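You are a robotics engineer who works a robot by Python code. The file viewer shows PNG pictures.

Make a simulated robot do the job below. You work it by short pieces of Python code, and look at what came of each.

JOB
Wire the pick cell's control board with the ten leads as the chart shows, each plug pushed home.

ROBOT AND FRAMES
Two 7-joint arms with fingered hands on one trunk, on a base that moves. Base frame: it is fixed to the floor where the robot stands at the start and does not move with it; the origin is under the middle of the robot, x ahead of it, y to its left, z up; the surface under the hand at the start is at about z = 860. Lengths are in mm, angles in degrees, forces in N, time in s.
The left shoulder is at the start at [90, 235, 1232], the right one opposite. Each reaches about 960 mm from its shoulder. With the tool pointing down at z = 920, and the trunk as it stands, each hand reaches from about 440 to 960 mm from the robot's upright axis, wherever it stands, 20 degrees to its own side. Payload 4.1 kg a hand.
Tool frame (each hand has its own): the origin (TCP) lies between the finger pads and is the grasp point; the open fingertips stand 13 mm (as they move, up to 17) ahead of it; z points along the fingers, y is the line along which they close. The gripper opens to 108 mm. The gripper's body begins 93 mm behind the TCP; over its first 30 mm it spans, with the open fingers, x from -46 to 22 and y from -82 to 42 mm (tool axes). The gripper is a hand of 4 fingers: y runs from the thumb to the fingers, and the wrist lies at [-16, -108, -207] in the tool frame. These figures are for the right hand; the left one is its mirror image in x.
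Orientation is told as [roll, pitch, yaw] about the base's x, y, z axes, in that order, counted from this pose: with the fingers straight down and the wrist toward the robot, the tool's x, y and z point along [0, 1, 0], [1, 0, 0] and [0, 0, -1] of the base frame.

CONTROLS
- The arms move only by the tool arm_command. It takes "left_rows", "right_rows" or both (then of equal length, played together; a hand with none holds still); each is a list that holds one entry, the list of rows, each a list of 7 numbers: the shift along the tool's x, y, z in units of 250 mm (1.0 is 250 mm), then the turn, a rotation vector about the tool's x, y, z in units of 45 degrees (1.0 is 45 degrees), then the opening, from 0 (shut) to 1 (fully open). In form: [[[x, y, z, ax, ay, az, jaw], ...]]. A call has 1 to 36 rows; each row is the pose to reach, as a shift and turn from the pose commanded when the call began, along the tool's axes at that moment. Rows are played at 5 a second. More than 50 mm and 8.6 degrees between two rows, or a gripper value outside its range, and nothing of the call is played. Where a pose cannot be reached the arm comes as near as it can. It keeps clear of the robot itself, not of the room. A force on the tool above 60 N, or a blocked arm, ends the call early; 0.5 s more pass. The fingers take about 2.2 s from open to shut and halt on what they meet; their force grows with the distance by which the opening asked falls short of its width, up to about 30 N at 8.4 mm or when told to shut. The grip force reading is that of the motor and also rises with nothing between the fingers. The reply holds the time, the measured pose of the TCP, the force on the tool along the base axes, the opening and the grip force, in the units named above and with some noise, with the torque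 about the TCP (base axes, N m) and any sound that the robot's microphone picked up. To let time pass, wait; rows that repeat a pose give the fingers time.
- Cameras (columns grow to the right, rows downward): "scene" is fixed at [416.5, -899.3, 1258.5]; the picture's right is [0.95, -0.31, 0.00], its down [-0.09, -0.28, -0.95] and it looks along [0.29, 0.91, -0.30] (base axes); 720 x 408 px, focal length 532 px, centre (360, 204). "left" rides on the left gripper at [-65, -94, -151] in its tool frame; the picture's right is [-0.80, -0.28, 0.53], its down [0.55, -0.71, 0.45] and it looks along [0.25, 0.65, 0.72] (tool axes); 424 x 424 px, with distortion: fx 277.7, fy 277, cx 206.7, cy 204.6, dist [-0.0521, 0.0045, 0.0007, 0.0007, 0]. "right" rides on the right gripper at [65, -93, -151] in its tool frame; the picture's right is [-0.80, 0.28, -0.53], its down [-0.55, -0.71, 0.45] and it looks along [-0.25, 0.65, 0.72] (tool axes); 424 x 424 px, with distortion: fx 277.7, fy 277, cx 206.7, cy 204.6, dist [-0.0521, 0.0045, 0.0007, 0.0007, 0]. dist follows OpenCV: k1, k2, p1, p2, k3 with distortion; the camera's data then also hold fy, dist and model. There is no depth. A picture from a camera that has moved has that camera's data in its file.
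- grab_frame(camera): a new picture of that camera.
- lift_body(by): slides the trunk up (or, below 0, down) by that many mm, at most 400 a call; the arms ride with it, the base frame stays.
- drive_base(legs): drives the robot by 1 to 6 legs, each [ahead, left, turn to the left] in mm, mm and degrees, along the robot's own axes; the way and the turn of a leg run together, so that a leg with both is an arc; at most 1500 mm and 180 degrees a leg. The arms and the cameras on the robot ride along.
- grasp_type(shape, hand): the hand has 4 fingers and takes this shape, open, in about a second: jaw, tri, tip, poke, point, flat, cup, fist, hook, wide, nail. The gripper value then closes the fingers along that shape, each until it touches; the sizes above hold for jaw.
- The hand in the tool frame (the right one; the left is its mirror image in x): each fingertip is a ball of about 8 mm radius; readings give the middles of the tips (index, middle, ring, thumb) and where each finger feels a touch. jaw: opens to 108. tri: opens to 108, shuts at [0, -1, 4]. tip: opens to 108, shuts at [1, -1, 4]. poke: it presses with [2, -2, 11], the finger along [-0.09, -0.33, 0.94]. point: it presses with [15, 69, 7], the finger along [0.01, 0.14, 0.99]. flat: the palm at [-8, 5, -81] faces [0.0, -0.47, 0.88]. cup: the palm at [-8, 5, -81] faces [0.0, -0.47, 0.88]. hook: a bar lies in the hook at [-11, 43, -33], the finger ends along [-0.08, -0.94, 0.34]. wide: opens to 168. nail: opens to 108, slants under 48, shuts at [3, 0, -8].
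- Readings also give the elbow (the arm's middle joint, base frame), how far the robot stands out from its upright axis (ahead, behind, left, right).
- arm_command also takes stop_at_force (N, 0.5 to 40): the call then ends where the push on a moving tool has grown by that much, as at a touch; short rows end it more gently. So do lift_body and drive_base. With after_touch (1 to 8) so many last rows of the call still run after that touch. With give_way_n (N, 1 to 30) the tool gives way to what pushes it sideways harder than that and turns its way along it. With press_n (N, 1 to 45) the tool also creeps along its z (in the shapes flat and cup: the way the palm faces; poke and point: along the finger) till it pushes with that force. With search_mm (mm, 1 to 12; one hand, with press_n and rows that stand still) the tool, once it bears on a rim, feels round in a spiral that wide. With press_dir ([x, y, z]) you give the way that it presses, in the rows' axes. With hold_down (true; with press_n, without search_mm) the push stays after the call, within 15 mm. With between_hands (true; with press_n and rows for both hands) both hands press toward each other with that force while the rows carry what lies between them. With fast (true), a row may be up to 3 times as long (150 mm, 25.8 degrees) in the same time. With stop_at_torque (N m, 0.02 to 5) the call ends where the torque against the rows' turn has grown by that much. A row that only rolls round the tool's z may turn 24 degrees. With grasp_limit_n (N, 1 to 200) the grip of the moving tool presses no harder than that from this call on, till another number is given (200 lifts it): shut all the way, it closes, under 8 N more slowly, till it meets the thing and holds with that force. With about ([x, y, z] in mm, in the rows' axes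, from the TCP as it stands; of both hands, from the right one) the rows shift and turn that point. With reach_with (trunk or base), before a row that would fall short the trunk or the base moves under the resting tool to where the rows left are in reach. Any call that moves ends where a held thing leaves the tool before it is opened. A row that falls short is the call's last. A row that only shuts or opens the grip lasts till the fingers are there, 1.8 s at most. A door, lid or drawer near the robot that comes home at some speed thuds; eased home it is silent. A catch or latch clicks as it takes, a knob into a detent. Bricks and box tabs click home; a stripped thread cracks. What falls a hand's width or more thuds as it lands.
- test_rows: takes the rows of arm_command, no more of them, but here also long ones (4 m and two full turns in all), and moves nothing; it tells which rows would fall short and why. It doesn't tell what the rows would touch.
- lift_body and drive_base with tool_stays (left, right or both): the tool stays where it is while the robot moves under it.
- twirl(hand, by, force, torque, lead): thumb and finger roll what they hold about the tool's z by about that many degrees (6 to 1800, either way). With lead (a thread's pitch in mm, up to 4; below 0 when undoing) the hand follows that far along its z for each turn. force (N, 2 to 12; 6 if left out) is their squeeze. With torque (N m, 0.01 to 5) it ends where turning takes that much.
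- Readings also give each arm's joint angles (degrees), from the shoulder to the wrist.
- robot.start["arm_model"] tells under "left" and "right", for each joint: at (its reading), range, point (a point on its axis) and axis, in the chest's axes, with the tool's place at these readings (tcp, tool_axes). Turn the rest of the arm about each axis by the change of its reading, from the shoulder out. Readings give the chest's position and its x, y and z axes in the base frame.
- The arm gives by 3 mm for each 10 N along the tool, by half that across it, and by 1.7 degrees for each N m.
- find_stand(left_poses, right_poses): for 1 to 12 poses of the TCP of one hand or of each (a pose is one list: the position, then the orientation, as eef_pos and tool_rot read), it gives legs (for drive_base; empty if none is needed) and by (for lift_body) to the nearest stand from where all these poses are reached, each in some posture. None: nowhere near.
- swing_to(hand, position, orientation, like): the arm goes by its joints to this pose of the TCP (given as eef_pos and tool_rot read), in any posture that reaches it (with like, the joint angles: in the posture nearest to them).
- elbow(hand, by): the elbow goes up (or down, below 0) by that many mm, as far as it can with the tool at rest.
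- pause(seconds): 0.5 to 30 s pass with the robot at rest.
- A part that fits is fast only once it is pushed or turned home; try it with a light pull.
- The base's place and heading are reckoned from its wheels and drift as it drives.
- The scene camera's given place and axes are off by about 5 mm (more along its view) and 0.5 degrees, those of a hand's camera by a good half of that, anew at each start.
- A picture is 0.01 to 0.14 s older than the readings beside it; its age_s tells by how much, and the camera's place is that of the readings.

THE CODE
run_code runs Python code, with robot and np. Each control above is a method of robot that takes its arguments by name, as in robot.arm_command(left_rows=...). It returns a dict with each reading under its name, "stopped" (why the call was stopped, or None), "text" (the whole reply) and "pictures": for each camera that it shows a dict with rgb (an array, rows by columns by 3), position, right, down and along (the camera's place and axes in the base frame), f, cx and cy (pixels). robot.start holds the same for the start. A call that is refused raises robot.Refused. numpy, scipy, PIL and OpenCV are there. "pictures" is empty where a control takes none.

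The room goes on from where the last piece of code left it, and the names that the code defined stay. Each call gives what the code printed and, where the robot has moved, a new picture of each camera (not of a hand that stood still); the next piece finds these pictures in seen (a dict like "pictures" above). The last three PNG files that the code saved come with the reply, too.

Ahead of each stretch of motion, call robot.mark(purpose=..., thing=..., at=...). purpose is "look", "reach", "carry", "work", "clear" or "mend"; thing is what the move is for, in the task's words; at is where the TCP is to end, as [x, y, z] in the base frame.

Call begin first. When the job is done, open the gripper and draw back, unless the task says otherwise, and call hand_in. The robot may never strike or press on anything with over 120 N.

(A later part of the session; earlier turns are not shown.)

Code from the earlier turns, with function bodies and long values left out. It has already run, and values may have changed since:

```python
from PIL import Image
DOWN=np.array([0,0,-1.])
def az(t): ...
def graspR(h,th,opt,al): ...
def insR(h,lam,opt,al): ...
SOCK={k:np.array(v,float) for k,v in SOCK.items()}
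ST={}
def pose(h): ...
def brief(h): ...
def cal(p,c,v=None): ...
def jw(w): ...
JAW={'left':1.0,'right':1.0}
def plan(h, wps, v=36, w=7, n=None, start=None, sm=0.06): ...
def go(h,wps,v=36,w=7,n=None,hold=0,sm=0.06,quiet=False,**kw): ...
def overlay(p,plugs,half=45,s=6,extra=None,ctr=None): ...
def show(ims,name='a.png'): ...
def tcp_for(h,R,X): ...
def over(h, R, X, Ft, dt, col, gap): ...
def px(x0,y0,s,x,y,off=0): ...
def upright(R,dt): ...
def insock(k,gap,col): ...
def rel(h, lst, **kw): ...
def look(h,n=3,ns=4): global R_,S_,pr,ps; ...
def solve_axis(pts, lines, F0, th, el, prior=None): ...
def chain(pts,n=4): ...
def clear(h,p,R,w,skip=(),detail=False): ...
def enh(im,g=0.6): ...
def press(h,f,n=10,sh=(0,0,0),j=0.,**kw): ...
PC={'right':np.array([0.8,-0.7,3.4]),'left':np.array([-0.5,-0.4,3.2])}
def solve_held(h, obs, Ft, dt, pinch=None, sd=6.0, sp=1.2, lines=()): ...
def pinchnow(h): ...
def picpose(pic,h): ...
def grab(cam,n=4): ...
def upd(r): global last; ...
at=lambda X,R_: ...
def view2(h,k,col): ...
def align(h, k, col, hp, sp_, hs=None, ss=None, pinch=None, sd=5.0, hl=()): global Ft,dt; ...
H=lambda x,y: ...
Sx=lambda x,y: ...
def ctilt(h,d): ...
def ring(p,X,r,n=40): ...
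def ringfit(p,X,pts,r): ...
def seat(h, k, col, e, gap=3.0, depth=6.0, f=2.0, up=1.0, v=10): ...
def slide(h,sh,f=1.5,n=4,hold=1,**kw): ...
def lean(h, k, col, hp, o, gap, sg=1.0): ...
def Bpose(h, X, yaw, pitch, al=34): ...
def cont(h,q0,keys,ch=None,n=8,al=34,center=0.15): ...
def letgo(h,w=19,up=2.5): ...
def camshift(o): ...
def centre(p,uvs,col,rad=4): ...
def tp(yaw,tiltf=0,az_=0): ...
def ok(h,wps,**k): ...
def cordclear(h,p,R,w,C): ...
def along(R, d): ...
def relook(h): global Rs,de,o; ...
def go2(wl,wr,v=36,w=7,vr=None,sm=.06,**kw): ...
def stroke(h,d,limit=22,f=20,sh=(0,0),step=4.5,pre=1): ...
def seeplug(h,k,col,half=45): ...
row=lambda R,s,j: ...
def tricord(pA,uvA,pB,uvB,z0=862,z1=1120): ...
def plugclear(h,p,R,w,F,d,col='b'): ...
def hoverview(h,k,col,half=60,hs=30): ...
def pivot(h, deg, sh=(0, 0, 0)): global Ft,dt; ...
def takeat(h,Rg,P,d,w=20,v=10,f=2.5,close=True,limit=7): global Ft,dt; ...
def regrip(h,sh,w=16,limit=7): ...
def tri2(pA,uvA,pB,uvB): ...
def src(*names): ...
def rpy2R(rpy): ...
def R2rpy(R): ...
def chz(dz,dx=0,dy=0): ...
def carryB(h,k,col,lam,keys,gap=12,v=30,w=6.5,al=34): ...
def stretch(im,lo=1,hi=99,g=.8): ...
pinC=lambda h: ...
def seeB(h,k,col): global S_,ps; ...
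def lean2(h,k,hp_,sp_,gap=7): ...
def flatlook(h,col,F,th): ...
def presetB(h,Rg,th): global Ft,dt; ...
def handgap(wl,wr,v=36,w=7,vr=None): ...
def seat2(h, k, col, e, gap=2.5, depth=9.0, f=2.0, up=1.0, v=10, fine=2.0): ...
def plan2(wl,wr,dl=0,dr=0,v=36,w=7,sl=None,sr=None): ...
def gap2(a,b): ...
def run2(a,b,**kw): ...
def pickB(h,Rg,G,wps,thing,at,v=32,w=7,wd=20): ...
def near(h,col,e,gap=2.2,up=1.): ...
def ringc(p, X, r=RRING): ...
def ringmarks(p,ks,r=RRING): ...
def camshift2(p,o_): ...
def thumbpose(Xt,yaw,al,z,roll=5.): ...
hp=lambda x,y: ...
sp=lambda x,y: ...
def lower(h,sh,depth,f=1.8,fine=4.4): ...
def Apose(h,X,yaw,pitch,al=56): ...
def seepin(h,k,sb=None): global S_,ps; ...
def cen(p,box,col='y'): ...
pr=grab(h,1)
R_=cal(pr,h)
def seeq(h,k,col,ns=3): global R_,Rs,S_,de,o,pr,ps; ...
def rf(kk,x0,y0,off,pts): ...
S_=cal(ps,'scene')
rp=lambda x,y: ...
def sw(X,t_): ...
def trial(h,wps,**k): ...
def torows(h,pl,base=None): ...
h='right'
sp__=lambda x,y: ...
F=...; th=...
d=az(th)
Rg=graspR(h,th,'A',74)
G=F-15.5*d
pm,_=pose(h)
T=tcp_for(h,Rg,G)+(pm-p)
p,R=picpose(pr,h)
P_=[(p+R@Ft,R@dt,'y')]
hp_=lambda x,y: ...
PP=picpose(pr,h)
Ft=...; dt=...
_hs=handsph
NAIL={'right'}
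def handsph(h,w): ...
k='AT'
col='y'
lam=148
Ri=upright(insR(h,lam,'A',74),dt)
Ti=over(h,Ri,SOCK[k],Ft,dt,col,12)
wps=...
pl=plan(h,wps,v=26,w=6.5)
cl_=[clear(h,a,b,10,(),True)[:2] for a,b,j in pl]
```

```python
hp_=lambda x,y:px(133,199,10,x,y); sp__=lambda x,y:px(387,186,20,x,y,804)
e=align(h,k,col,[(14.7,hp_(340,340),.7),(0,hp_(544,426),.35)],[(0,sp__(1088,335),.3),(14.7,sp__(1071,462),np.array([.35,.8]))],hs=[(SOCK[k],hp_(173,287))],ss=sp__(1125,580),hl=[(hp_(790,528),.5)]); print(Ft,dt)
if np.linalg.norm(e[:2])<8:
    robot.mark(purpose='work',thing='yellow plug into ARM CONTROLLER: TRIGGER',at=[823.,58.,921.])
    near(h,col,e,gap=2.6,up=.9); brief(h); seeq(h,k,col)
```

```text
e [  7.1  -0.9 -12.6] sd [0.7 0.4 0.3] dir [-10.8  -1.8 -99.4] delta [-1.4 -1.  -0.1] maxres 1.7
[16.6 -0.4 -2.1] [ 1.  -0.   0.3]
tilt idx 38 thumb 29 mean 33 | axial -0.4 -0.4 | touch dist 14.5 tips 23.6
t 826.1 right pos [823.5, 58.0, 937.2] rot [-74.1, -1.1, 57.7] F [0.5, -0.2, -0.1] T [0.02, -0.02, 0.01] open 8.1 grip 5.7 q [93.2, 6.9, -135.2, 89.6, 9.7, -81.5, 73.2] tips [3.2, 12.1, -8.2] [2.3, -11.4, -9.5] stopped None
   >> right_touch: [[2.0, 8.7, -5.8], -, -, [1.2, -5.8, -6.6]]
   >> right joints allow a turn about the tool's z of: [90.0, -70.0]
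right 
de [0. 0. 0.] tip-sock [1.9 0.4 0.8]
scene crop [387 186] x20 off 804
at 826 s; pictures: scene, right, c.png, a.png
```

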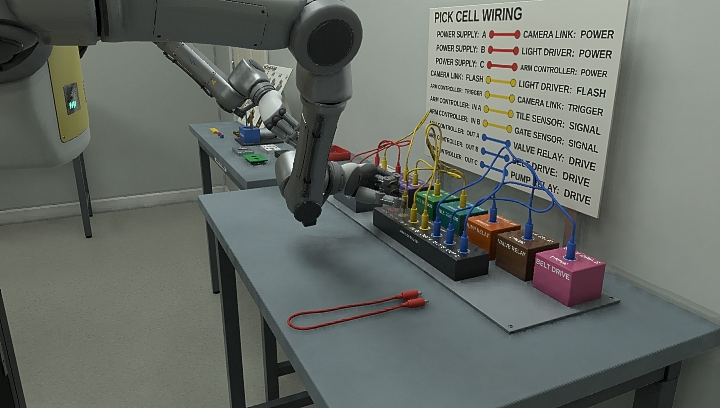

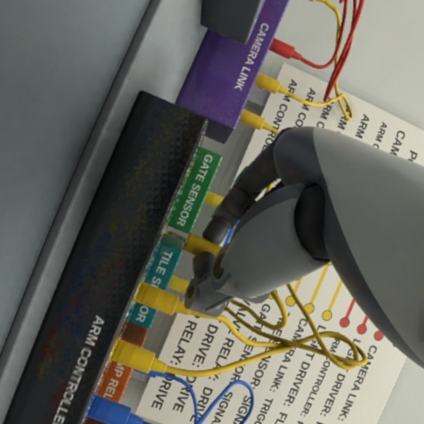

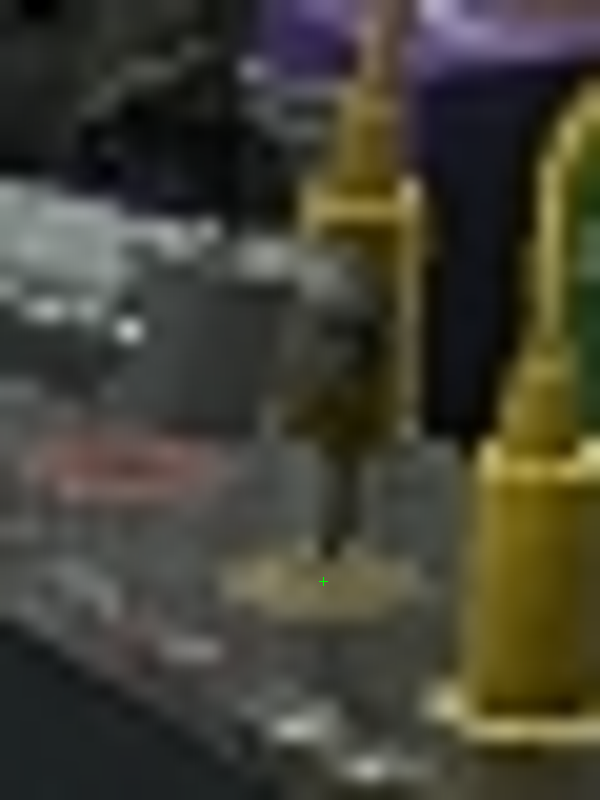

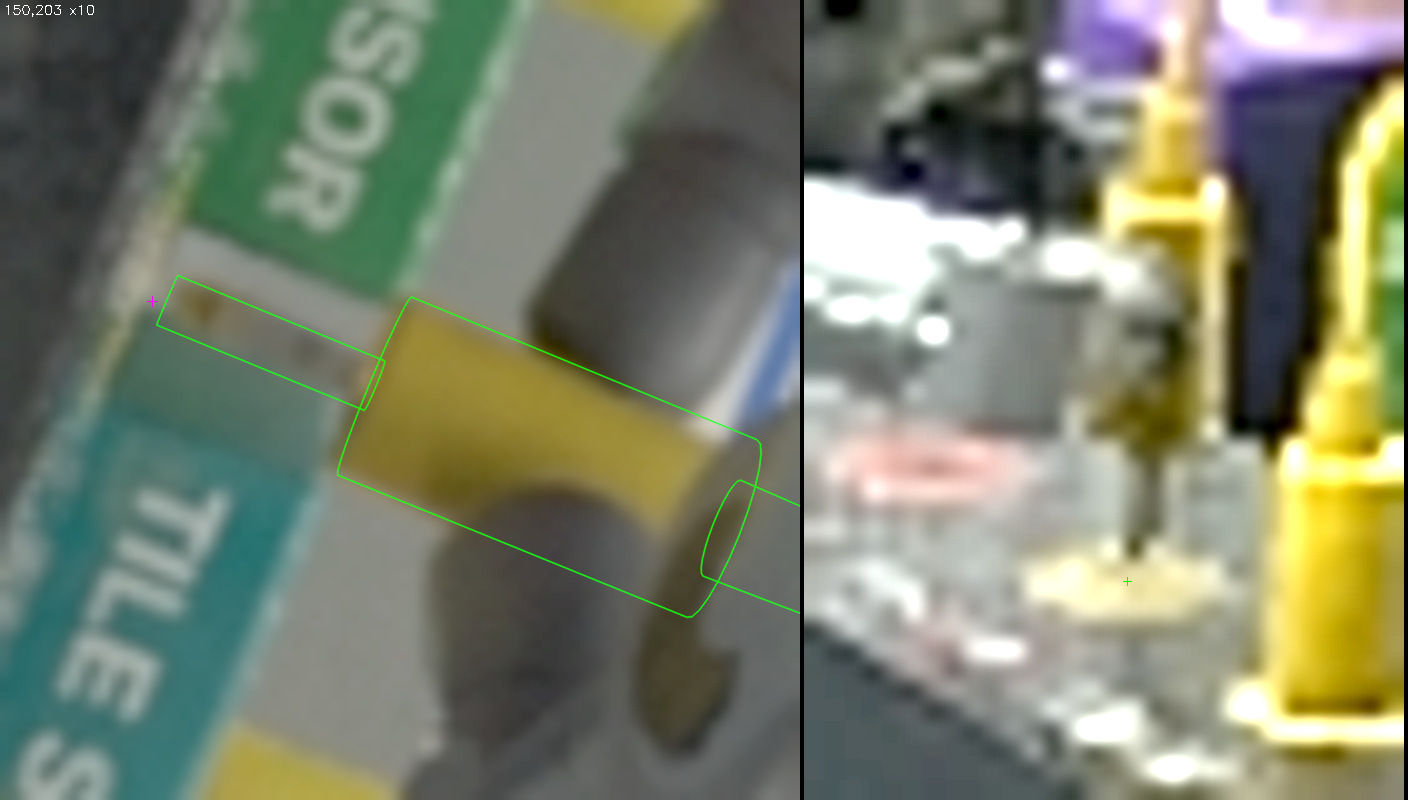

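```python
lower(h,(-.9,0),9.5,f=1.8); seeq(h,k,col); p,R=pose(h); print(clear(h,p-[0,0,13],R,14,(),True),clear(h,p-[0,0,13],R,14,('ctrl',),True))
```

```text
t 828.1 right pos [823.4, 59.3, 932.3] rot [-74.1, -1.0, 57.9] F [-0.6, -0.6, 0.7] T [0.01, 0.02, -0.05] open 8.7 grip 6.4 q [86.7, 10.6, -127.4, 88.2, 3.5, -82.4, 64.6] tips [3.2, 12.1, -8.2] [2.3, -11.4, -9.5] stopped stopped in row 7 (right hand): the force on the tool changed by as much as was asked; the commanded pose now lies on the row's line, as far along as the tool got
   >> right_touch: [[1.6, 8.1, -6.3], -, -, [1.2, -5.6, -6.8]]
   >> right joints allow a turn about the tool's z of: [90.0, -130.0]
   >> stopped in row 7 (right hand): the force on the tool changed by as much as was asked; the commanded pose now lies on the row's line, as far along as the tool got
moved [-0.1  1.3 -4.9]
tilt idx 29 thumb 27 mean 28 | axial -0.9 -0.5 | touch dist 13.7 tips 23.6
right 
de [0. 0. 0.] tip-sock [ 0.5  1.  -3.5]
scene crop [387 186] x20 off 804
(4.3, 'ctrl', [2.0, -14.0, -9.0]) (14.5, 'table', [65.0, -93.0, -151.0])
at 828 s; pictures: scene, right, c.png, a.png
```

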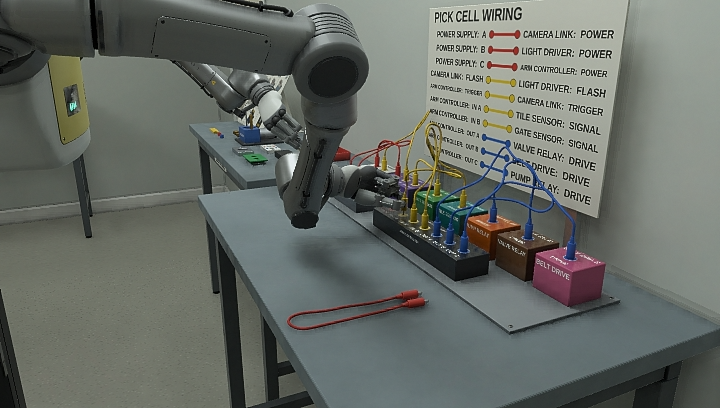

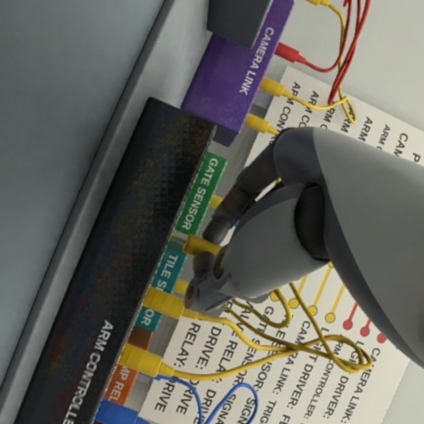

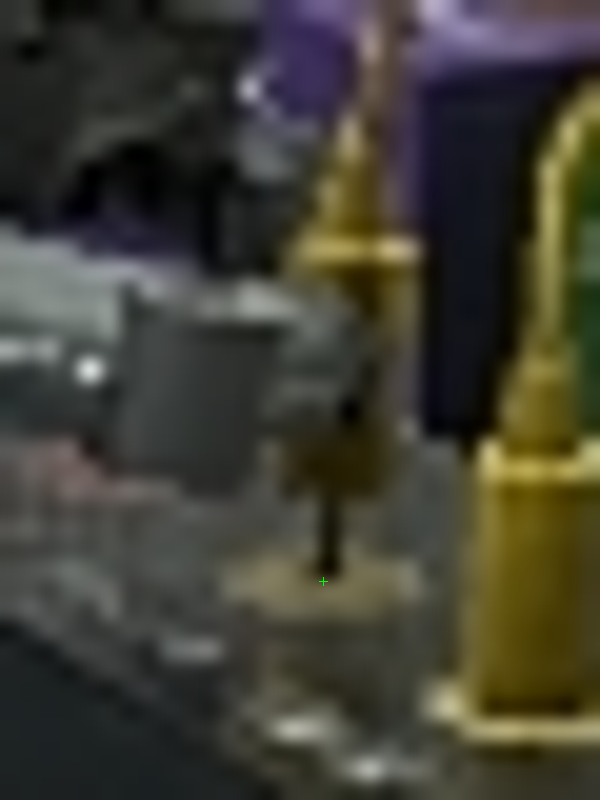

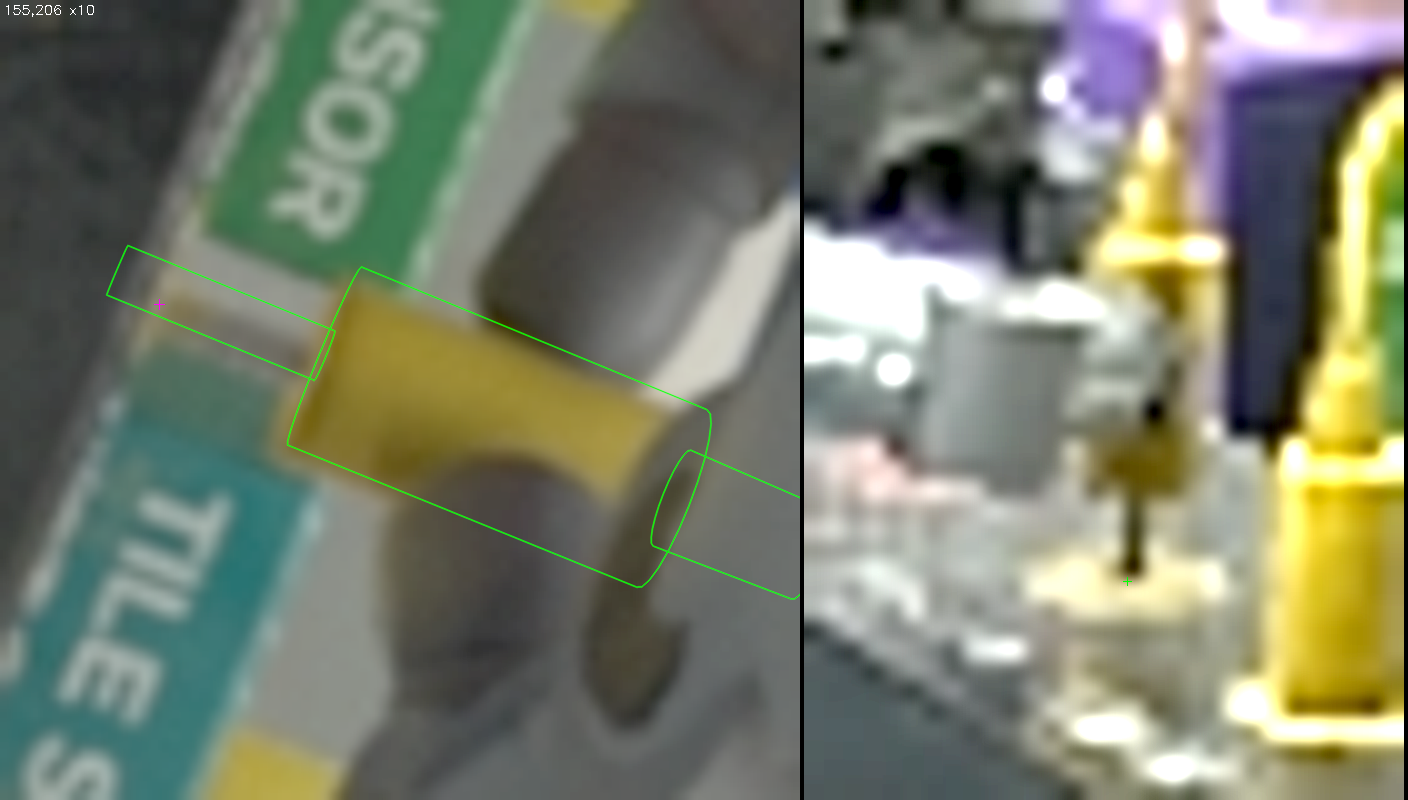

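```python
rel(h,[([0,-.5,0],0.)]*2,grasp_limit_n=17); brief(h); ctilt(h,dt); seeq(h,k,col)
```

```text
t 829.7 right pos [824.4, 57.8, 932.1] rot [-74.0, -1.0, 57.8] F [-0.1, 0.3, -1.0] T [-0.04, -0.03, -0.02] open 7.1 grip 7.8 q [85.6, 11.3, -126.0, 88.0, 2.3, -82.4, 63.1] tips [3.2, 12.1, -8.2] [2.3, -11.4, -9.5] stopped None
   >> right_touch: [[1.6, 5.8, -6.7], -, -, [2.1, -5.3, -6.8]]
   >> right joints allow a turn about the tool's z of: [90.0, -130.0]
tilt idx 17 thumb 24 mean 20 | axial -1.0 0.4 | touch dist 11.1 tips 23.6
right 
de [0. 0. 0.] tip-sock [ 3.2 -1.3 -2.4]
scene crop [387 186] x20 off 804
at 830 s; pictures: scene, c.png, a.png
```

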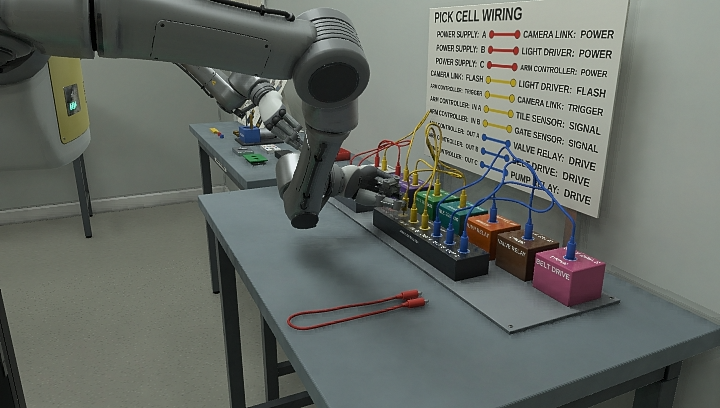

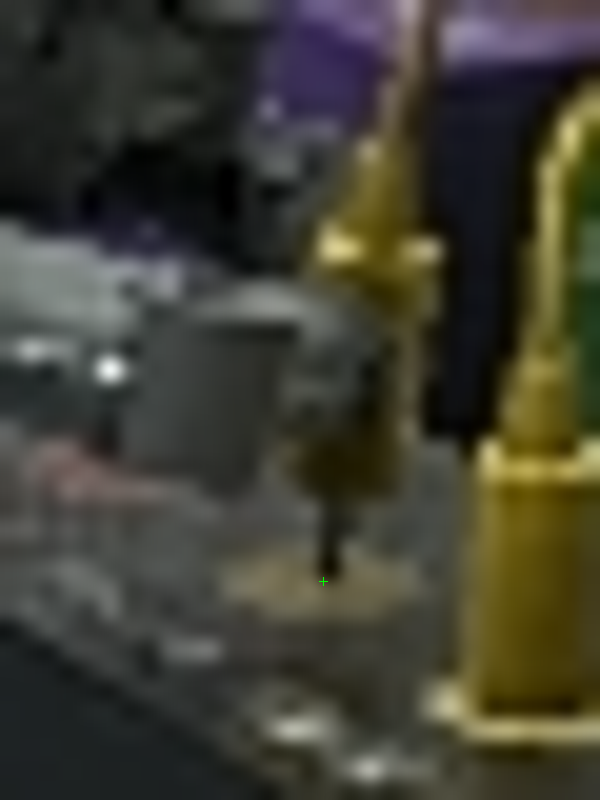

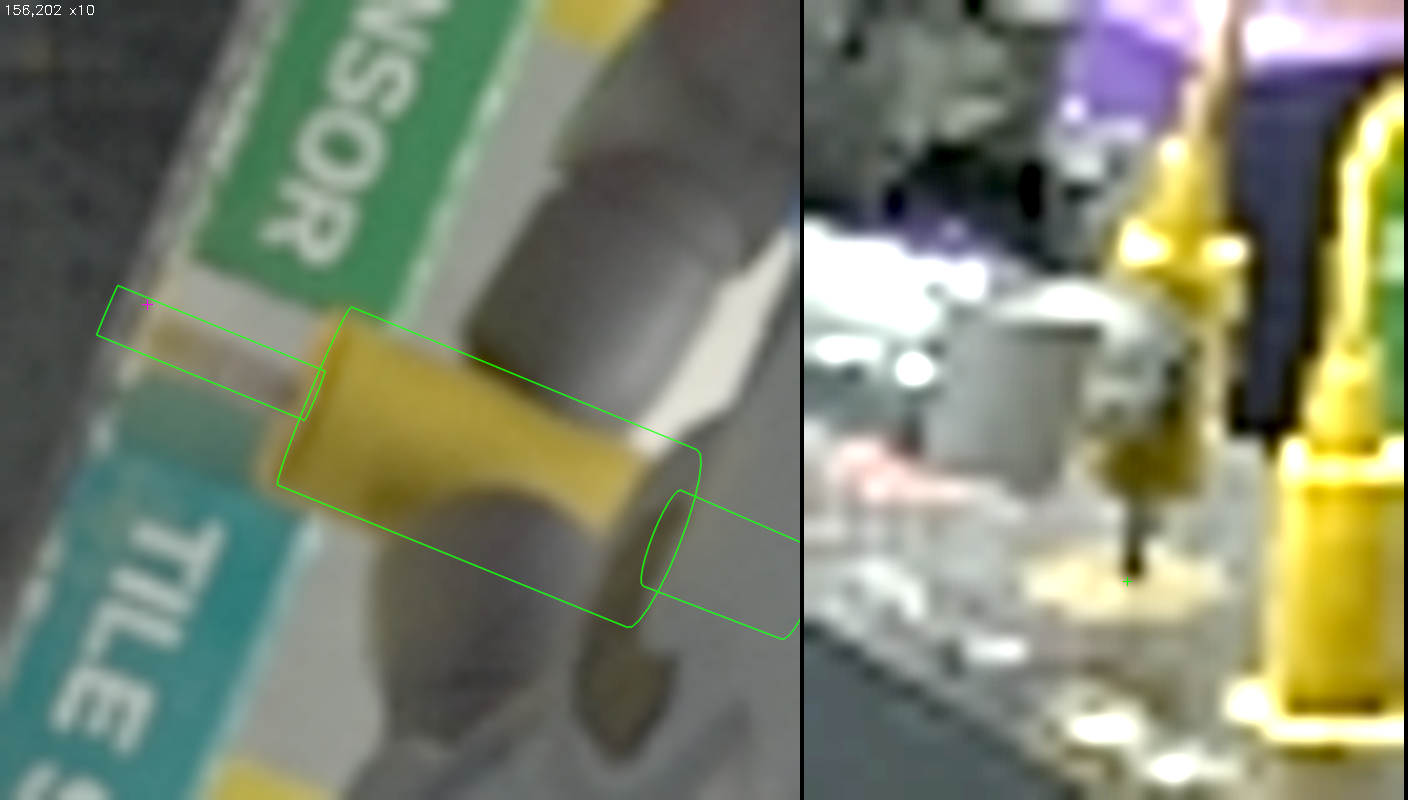

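```python
rel(h,[([0,0,0],jw(18)),(list(3.*az(328)+[0,0,.5]),jw(18))]); brief(h); seeq(h,k,col,6)
```

```text
t 831.6 right pos [825.9, 55.4, 934.9] rot [-74.1, -1.1, 57.8] F [-0.4, 0.8, -0.1] T [0.03, -0.01, -0.03] open 17.3 grip 0.1 q [85.0, 12.3, -124.7, 88.1, 1.4, -82.2, 61.8] tips [1.8, 16.5, -7.5] [1.0, -17.0, -8.7] stopped None
   >> right joints allow a turn about the tool's z of: [90.0, -130.0]
right 
de [0. 0. 0.] tip-sock [ 4.4 -1.3 -1.4]
scene crop [387 186] x20 off 804
at 832 s; pictures: scene, right, c.png, a.png
```

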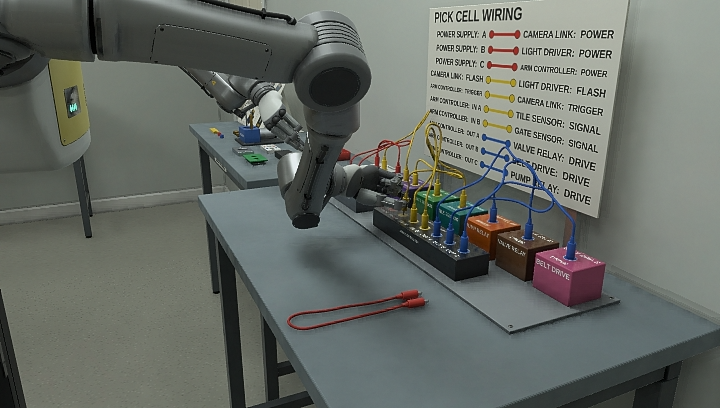

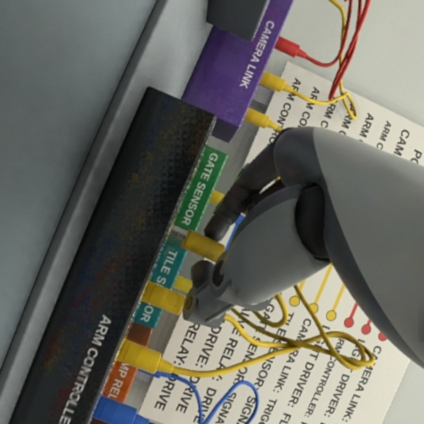

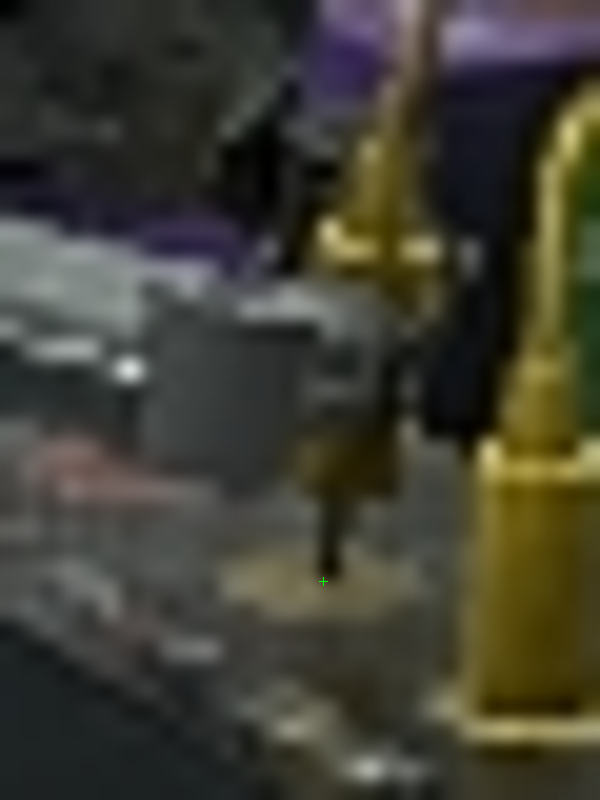

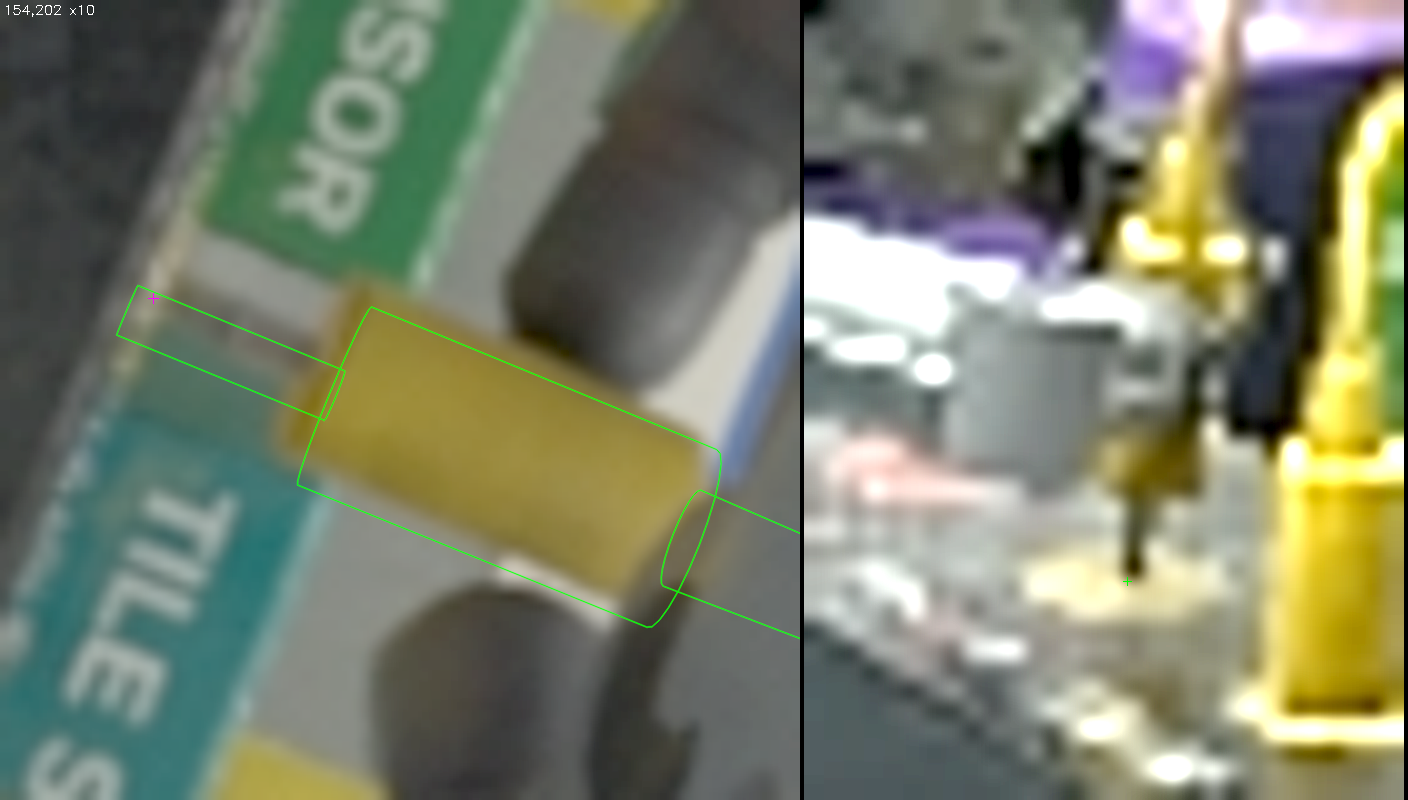

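```python
hp_=lambda x,y:px(154,202,10,x,y)
de=camshift({k:hp_(157,290)}); Rs=dict(R_); Rs['position']=R_['position']+de; print(de)
u,g,tc=lean2(h,k,[(0,hp_(318,365),.4),(-25,hp_(668,521),.6)],[(0,sp__(1147,485),.3),(-25,sp__(1183,245),.3)],gap=10.5)
off=tc-u*(tc[2]/u[2]); print('past axis',off@az(328),'toward index',off@az(58))
```

```text
[ 0.  -0.6  0. ]
top leans [11.6 -3.6] gap 11.6 sd [1.7 1.  0.2] res [ 0.4 -0.1 -1.5 -0.2 -0.5 -1.6 -0.5 -0.2  0.3]
tip centres - socket [ 3.2 -1.2 29.5]
past axis -0.12932743443764314 toward index -0.2724710835859108
at 832 s; pictures: none, as the robot has not moved
```

```python
s1=.6*az(328); s2=s1+np.array([-3.2,1.,0])
rel(h,[(s1,jw(18)),(s1,0.),(s1,0.),(s2,0.)],grasp_limit_n=8); brief(h); dt=pose(h)[1].T@DOWN; ctilt(h,dt); seeq(h,k,col)
```

```text
t 833.5 right pos [824.4, 55.7, 933.5] rot [-74.1, -1.1, 57.8] F [0.7, 0.7, 0.3] T [0.01, -0.02, -0.02] open 8.8 grip 7.8 q [83.0, 12.8, -122.7, 87.9, -0.4, -82.6, 59.7] tips [2.7, 12.4, -7.9] [0.8, -12.8, -9.4] stopped None
   >> right_touch: [[3.2, 6.5, -8.1], -, -, [1.1, -6.0, -9.4]]
   >> right joints allow a turn about the tool's z of: [90.0, -130.0]
tilt idx -3 thumb -1 mean -2 | axial 0.5 0.2 | touch dist 12.7 tips 25.3
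right 
de [0. 0. 0.] tip-sock [ 2.  -1.1 -1. ]
scene crop [387 186] x20 off 804
at 833 s; pictures: scene, right, c.png, a.png
```

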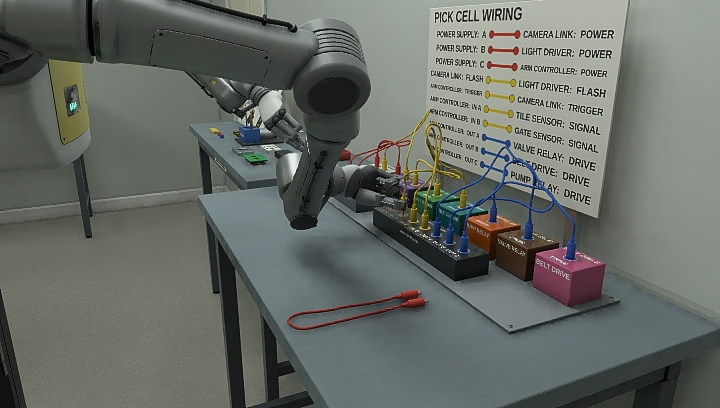

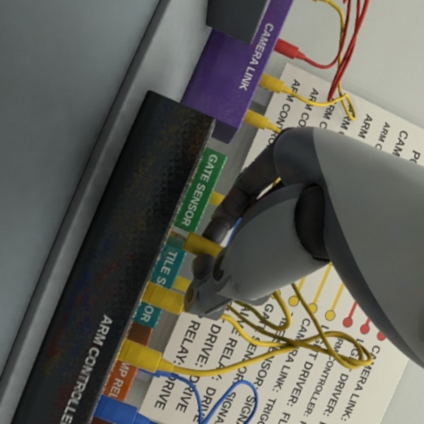

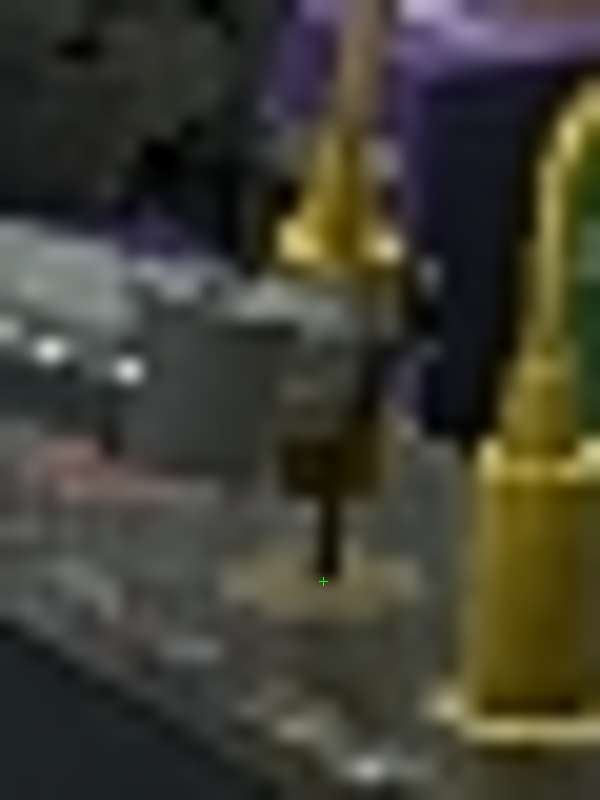

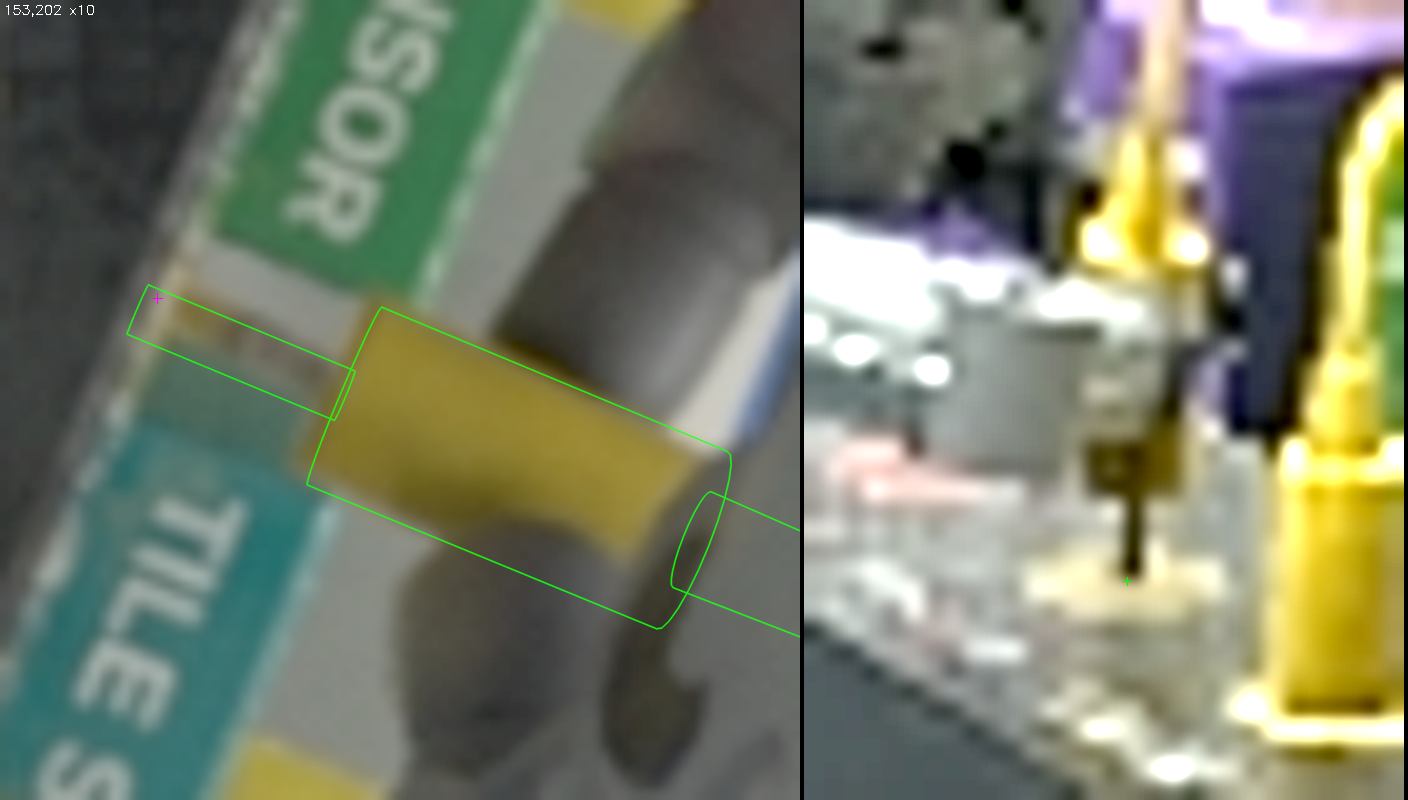

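```python
stroke(h,17.5,limit=19,f=17,sh=(.3,.8)); seeq(h,k,col)
```

```text
t 835.0 right pos [824.8, 58.2, 921.8] rot [-74.2, -1.4, 57.7] F [1.1, 1.6, 14.2] T [0.1, 0.09, -0.02] open 6.5 grip 19.5 q [79.4, 12.6, -120.2, 85.0, -3.3, -81.8, 57.2] tips [3.5, 8.5, -8.0] [2.3, -8.3, -9.7] stopped None
   >> right_touch: [[3.5, 6.5, -9.3], -, -, [1.8, -7.6, -8.7]]
   >> right joints allow a turn about the tool's z of: [90.0, -130.0]
moved [  0.4   2.5 -11.7]
tilt idx -32 thumb 57 mean 13 | axial -0.3 -0.2 | touch dist 14.2 tips 16.9
right 
de [0. 0. 0.] tip-sock [  3.    0.1 -15.9]
scene crop [387 186] x20 off 804
at 835 s; pictures: scene, right, c.png, a.png
```

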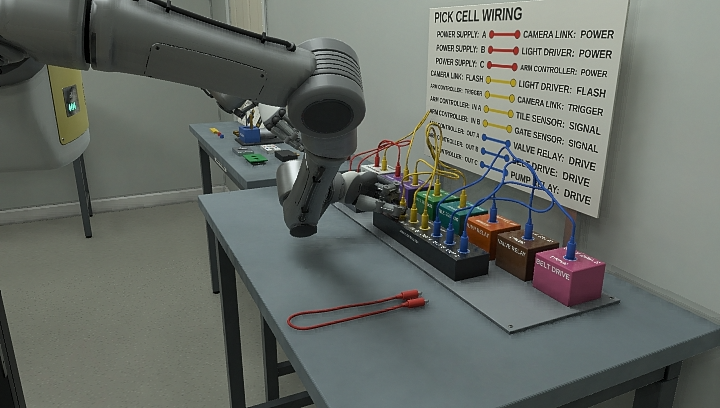

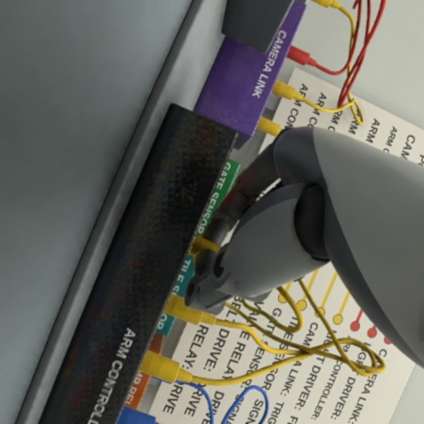

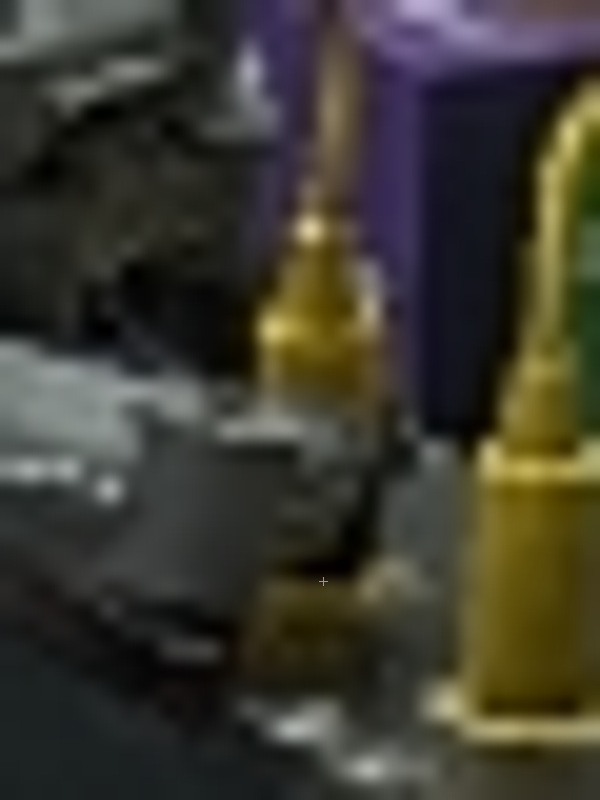

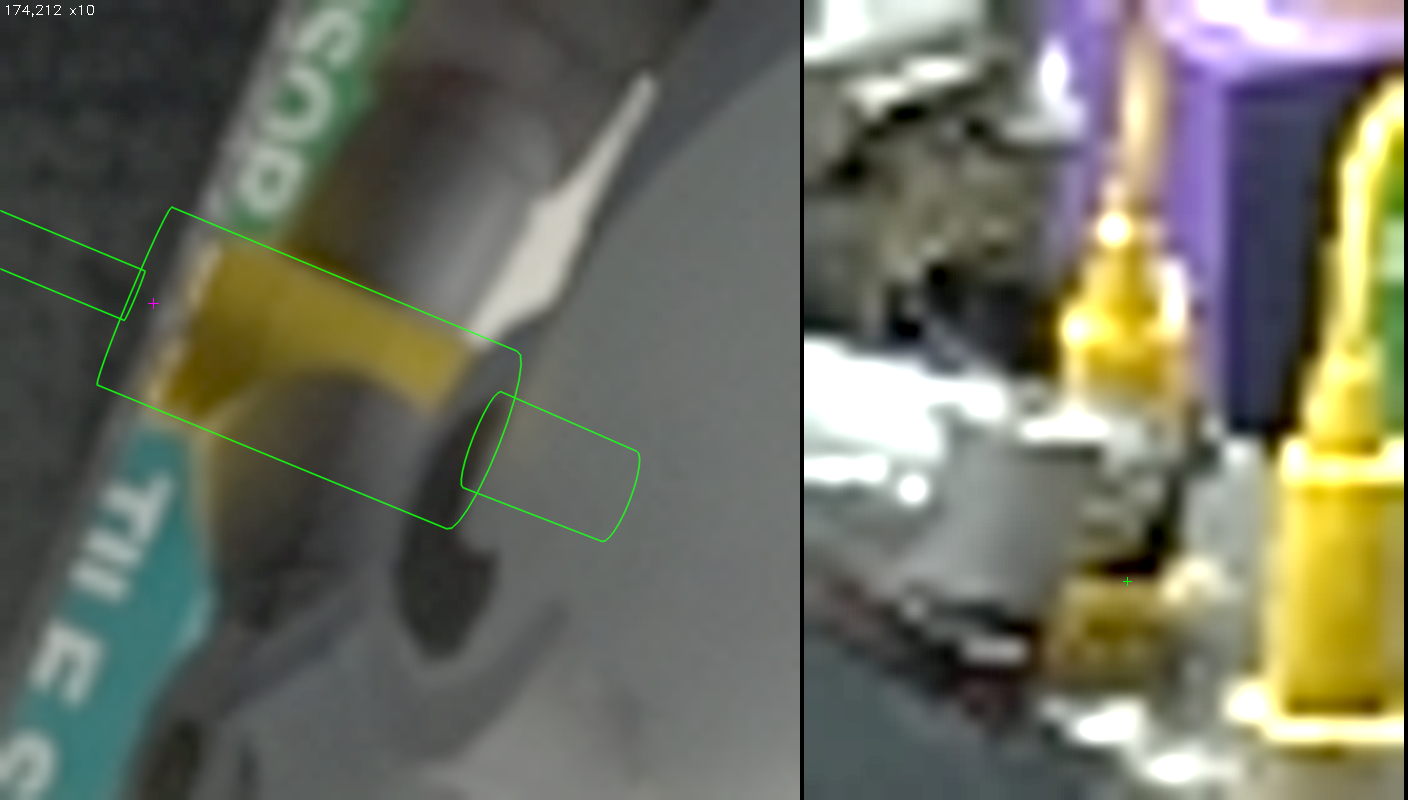

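```python
ps=grab('scene',10); S_=cal(ps,'scene')
show([enh(overlay(S_,insock('AT',0,'y')+insock('AIA',0,'y'),half=17,s=26,ctr=(SOCK['AT']+SOCK['AIA'])/2+[0,0,16]))])
pl_=grab('left',3); RL=cal(pl_,'left'); Image.fromarray(enh(overlay(RL,insock('AT',0,'y'),half=40,s=10,ctr=SOCK['AT']+[0,0,16]))).save('b.png')
```

```text
at 835 s; pictures: a.png, b.png
```

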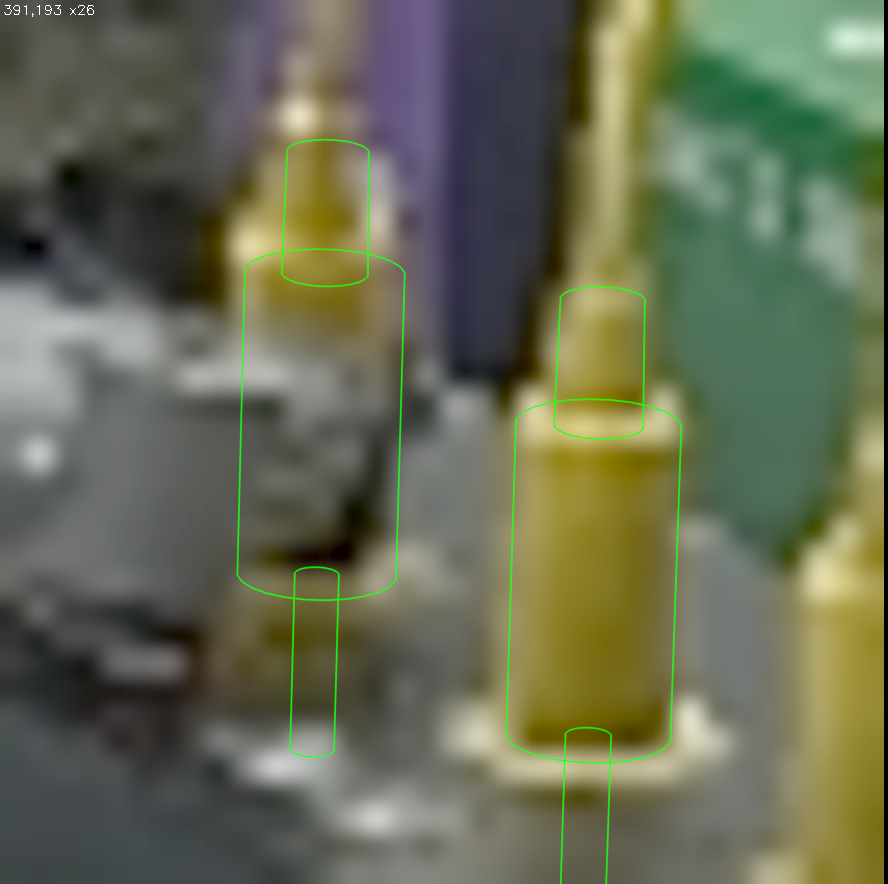

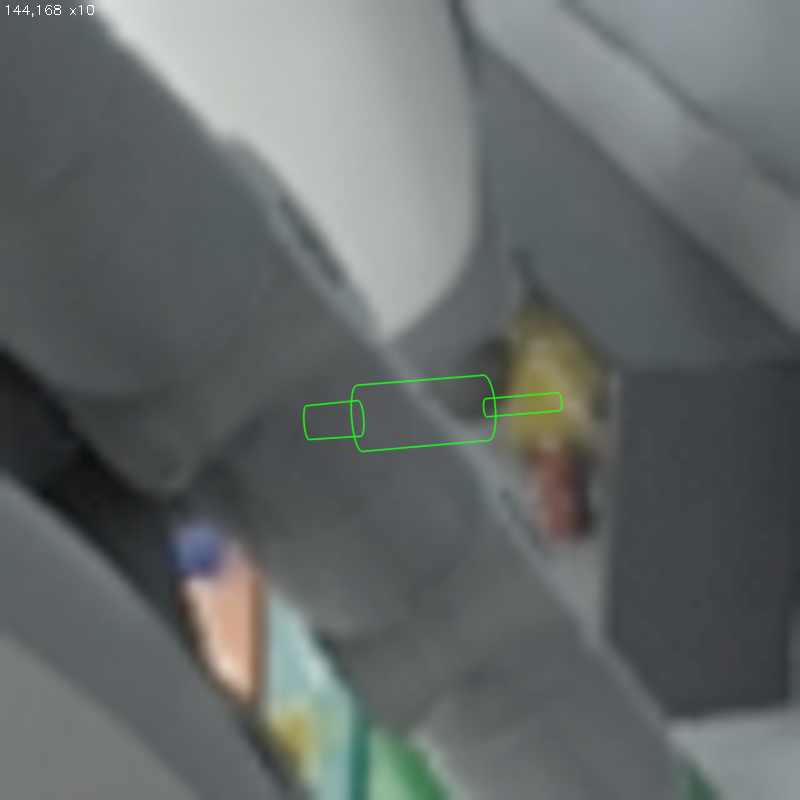

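```python
p0=pose(h)[0]
rel(h,[([.8,.4,0],0.),([.8,.4,-1.3],0.),([.8,.4,-2.6],0.)],stop_at_force=8,grasp_limit_n=24); brief(h); print(pose(h)[0]-p0)
ps=grab('scene',8); S_=cal(ps,'scene')
show([enh(overlay(S_,insock('AT',0,'y')+insock('AIA',0,'y'),half=17,s=26,ctr=(SOCK['AT']+SOCK['AIA'])/2+[0,0,16]))])
```

```text
!! heard: snap
t 836.3 right pos [825.9, 57.8, 916.8] rot [-74.2, -1.3, 57.7] F [0.3, 0.0, 11.0] T [0.06, 0.11, -0.03] open 6.4 grip 23.9 q [79.0, 12.3, -120.3, 84.3, -3.4, -81.5, 57.3] tips [3.7, 9.4, -9.2] [2.3, -8.3, -9.7] stopped None
   >> right_touch: [[3.1, 4.8, -9.6], -, -, [2.6, -7.6, -9.1]]
   >> right joints allow a turn about the tool's z of: [90.0, -130.0]
   >> heard: snap
[ 1.1 -0.4 -5. ]
at 836 s; pictures: scene, a.png
```

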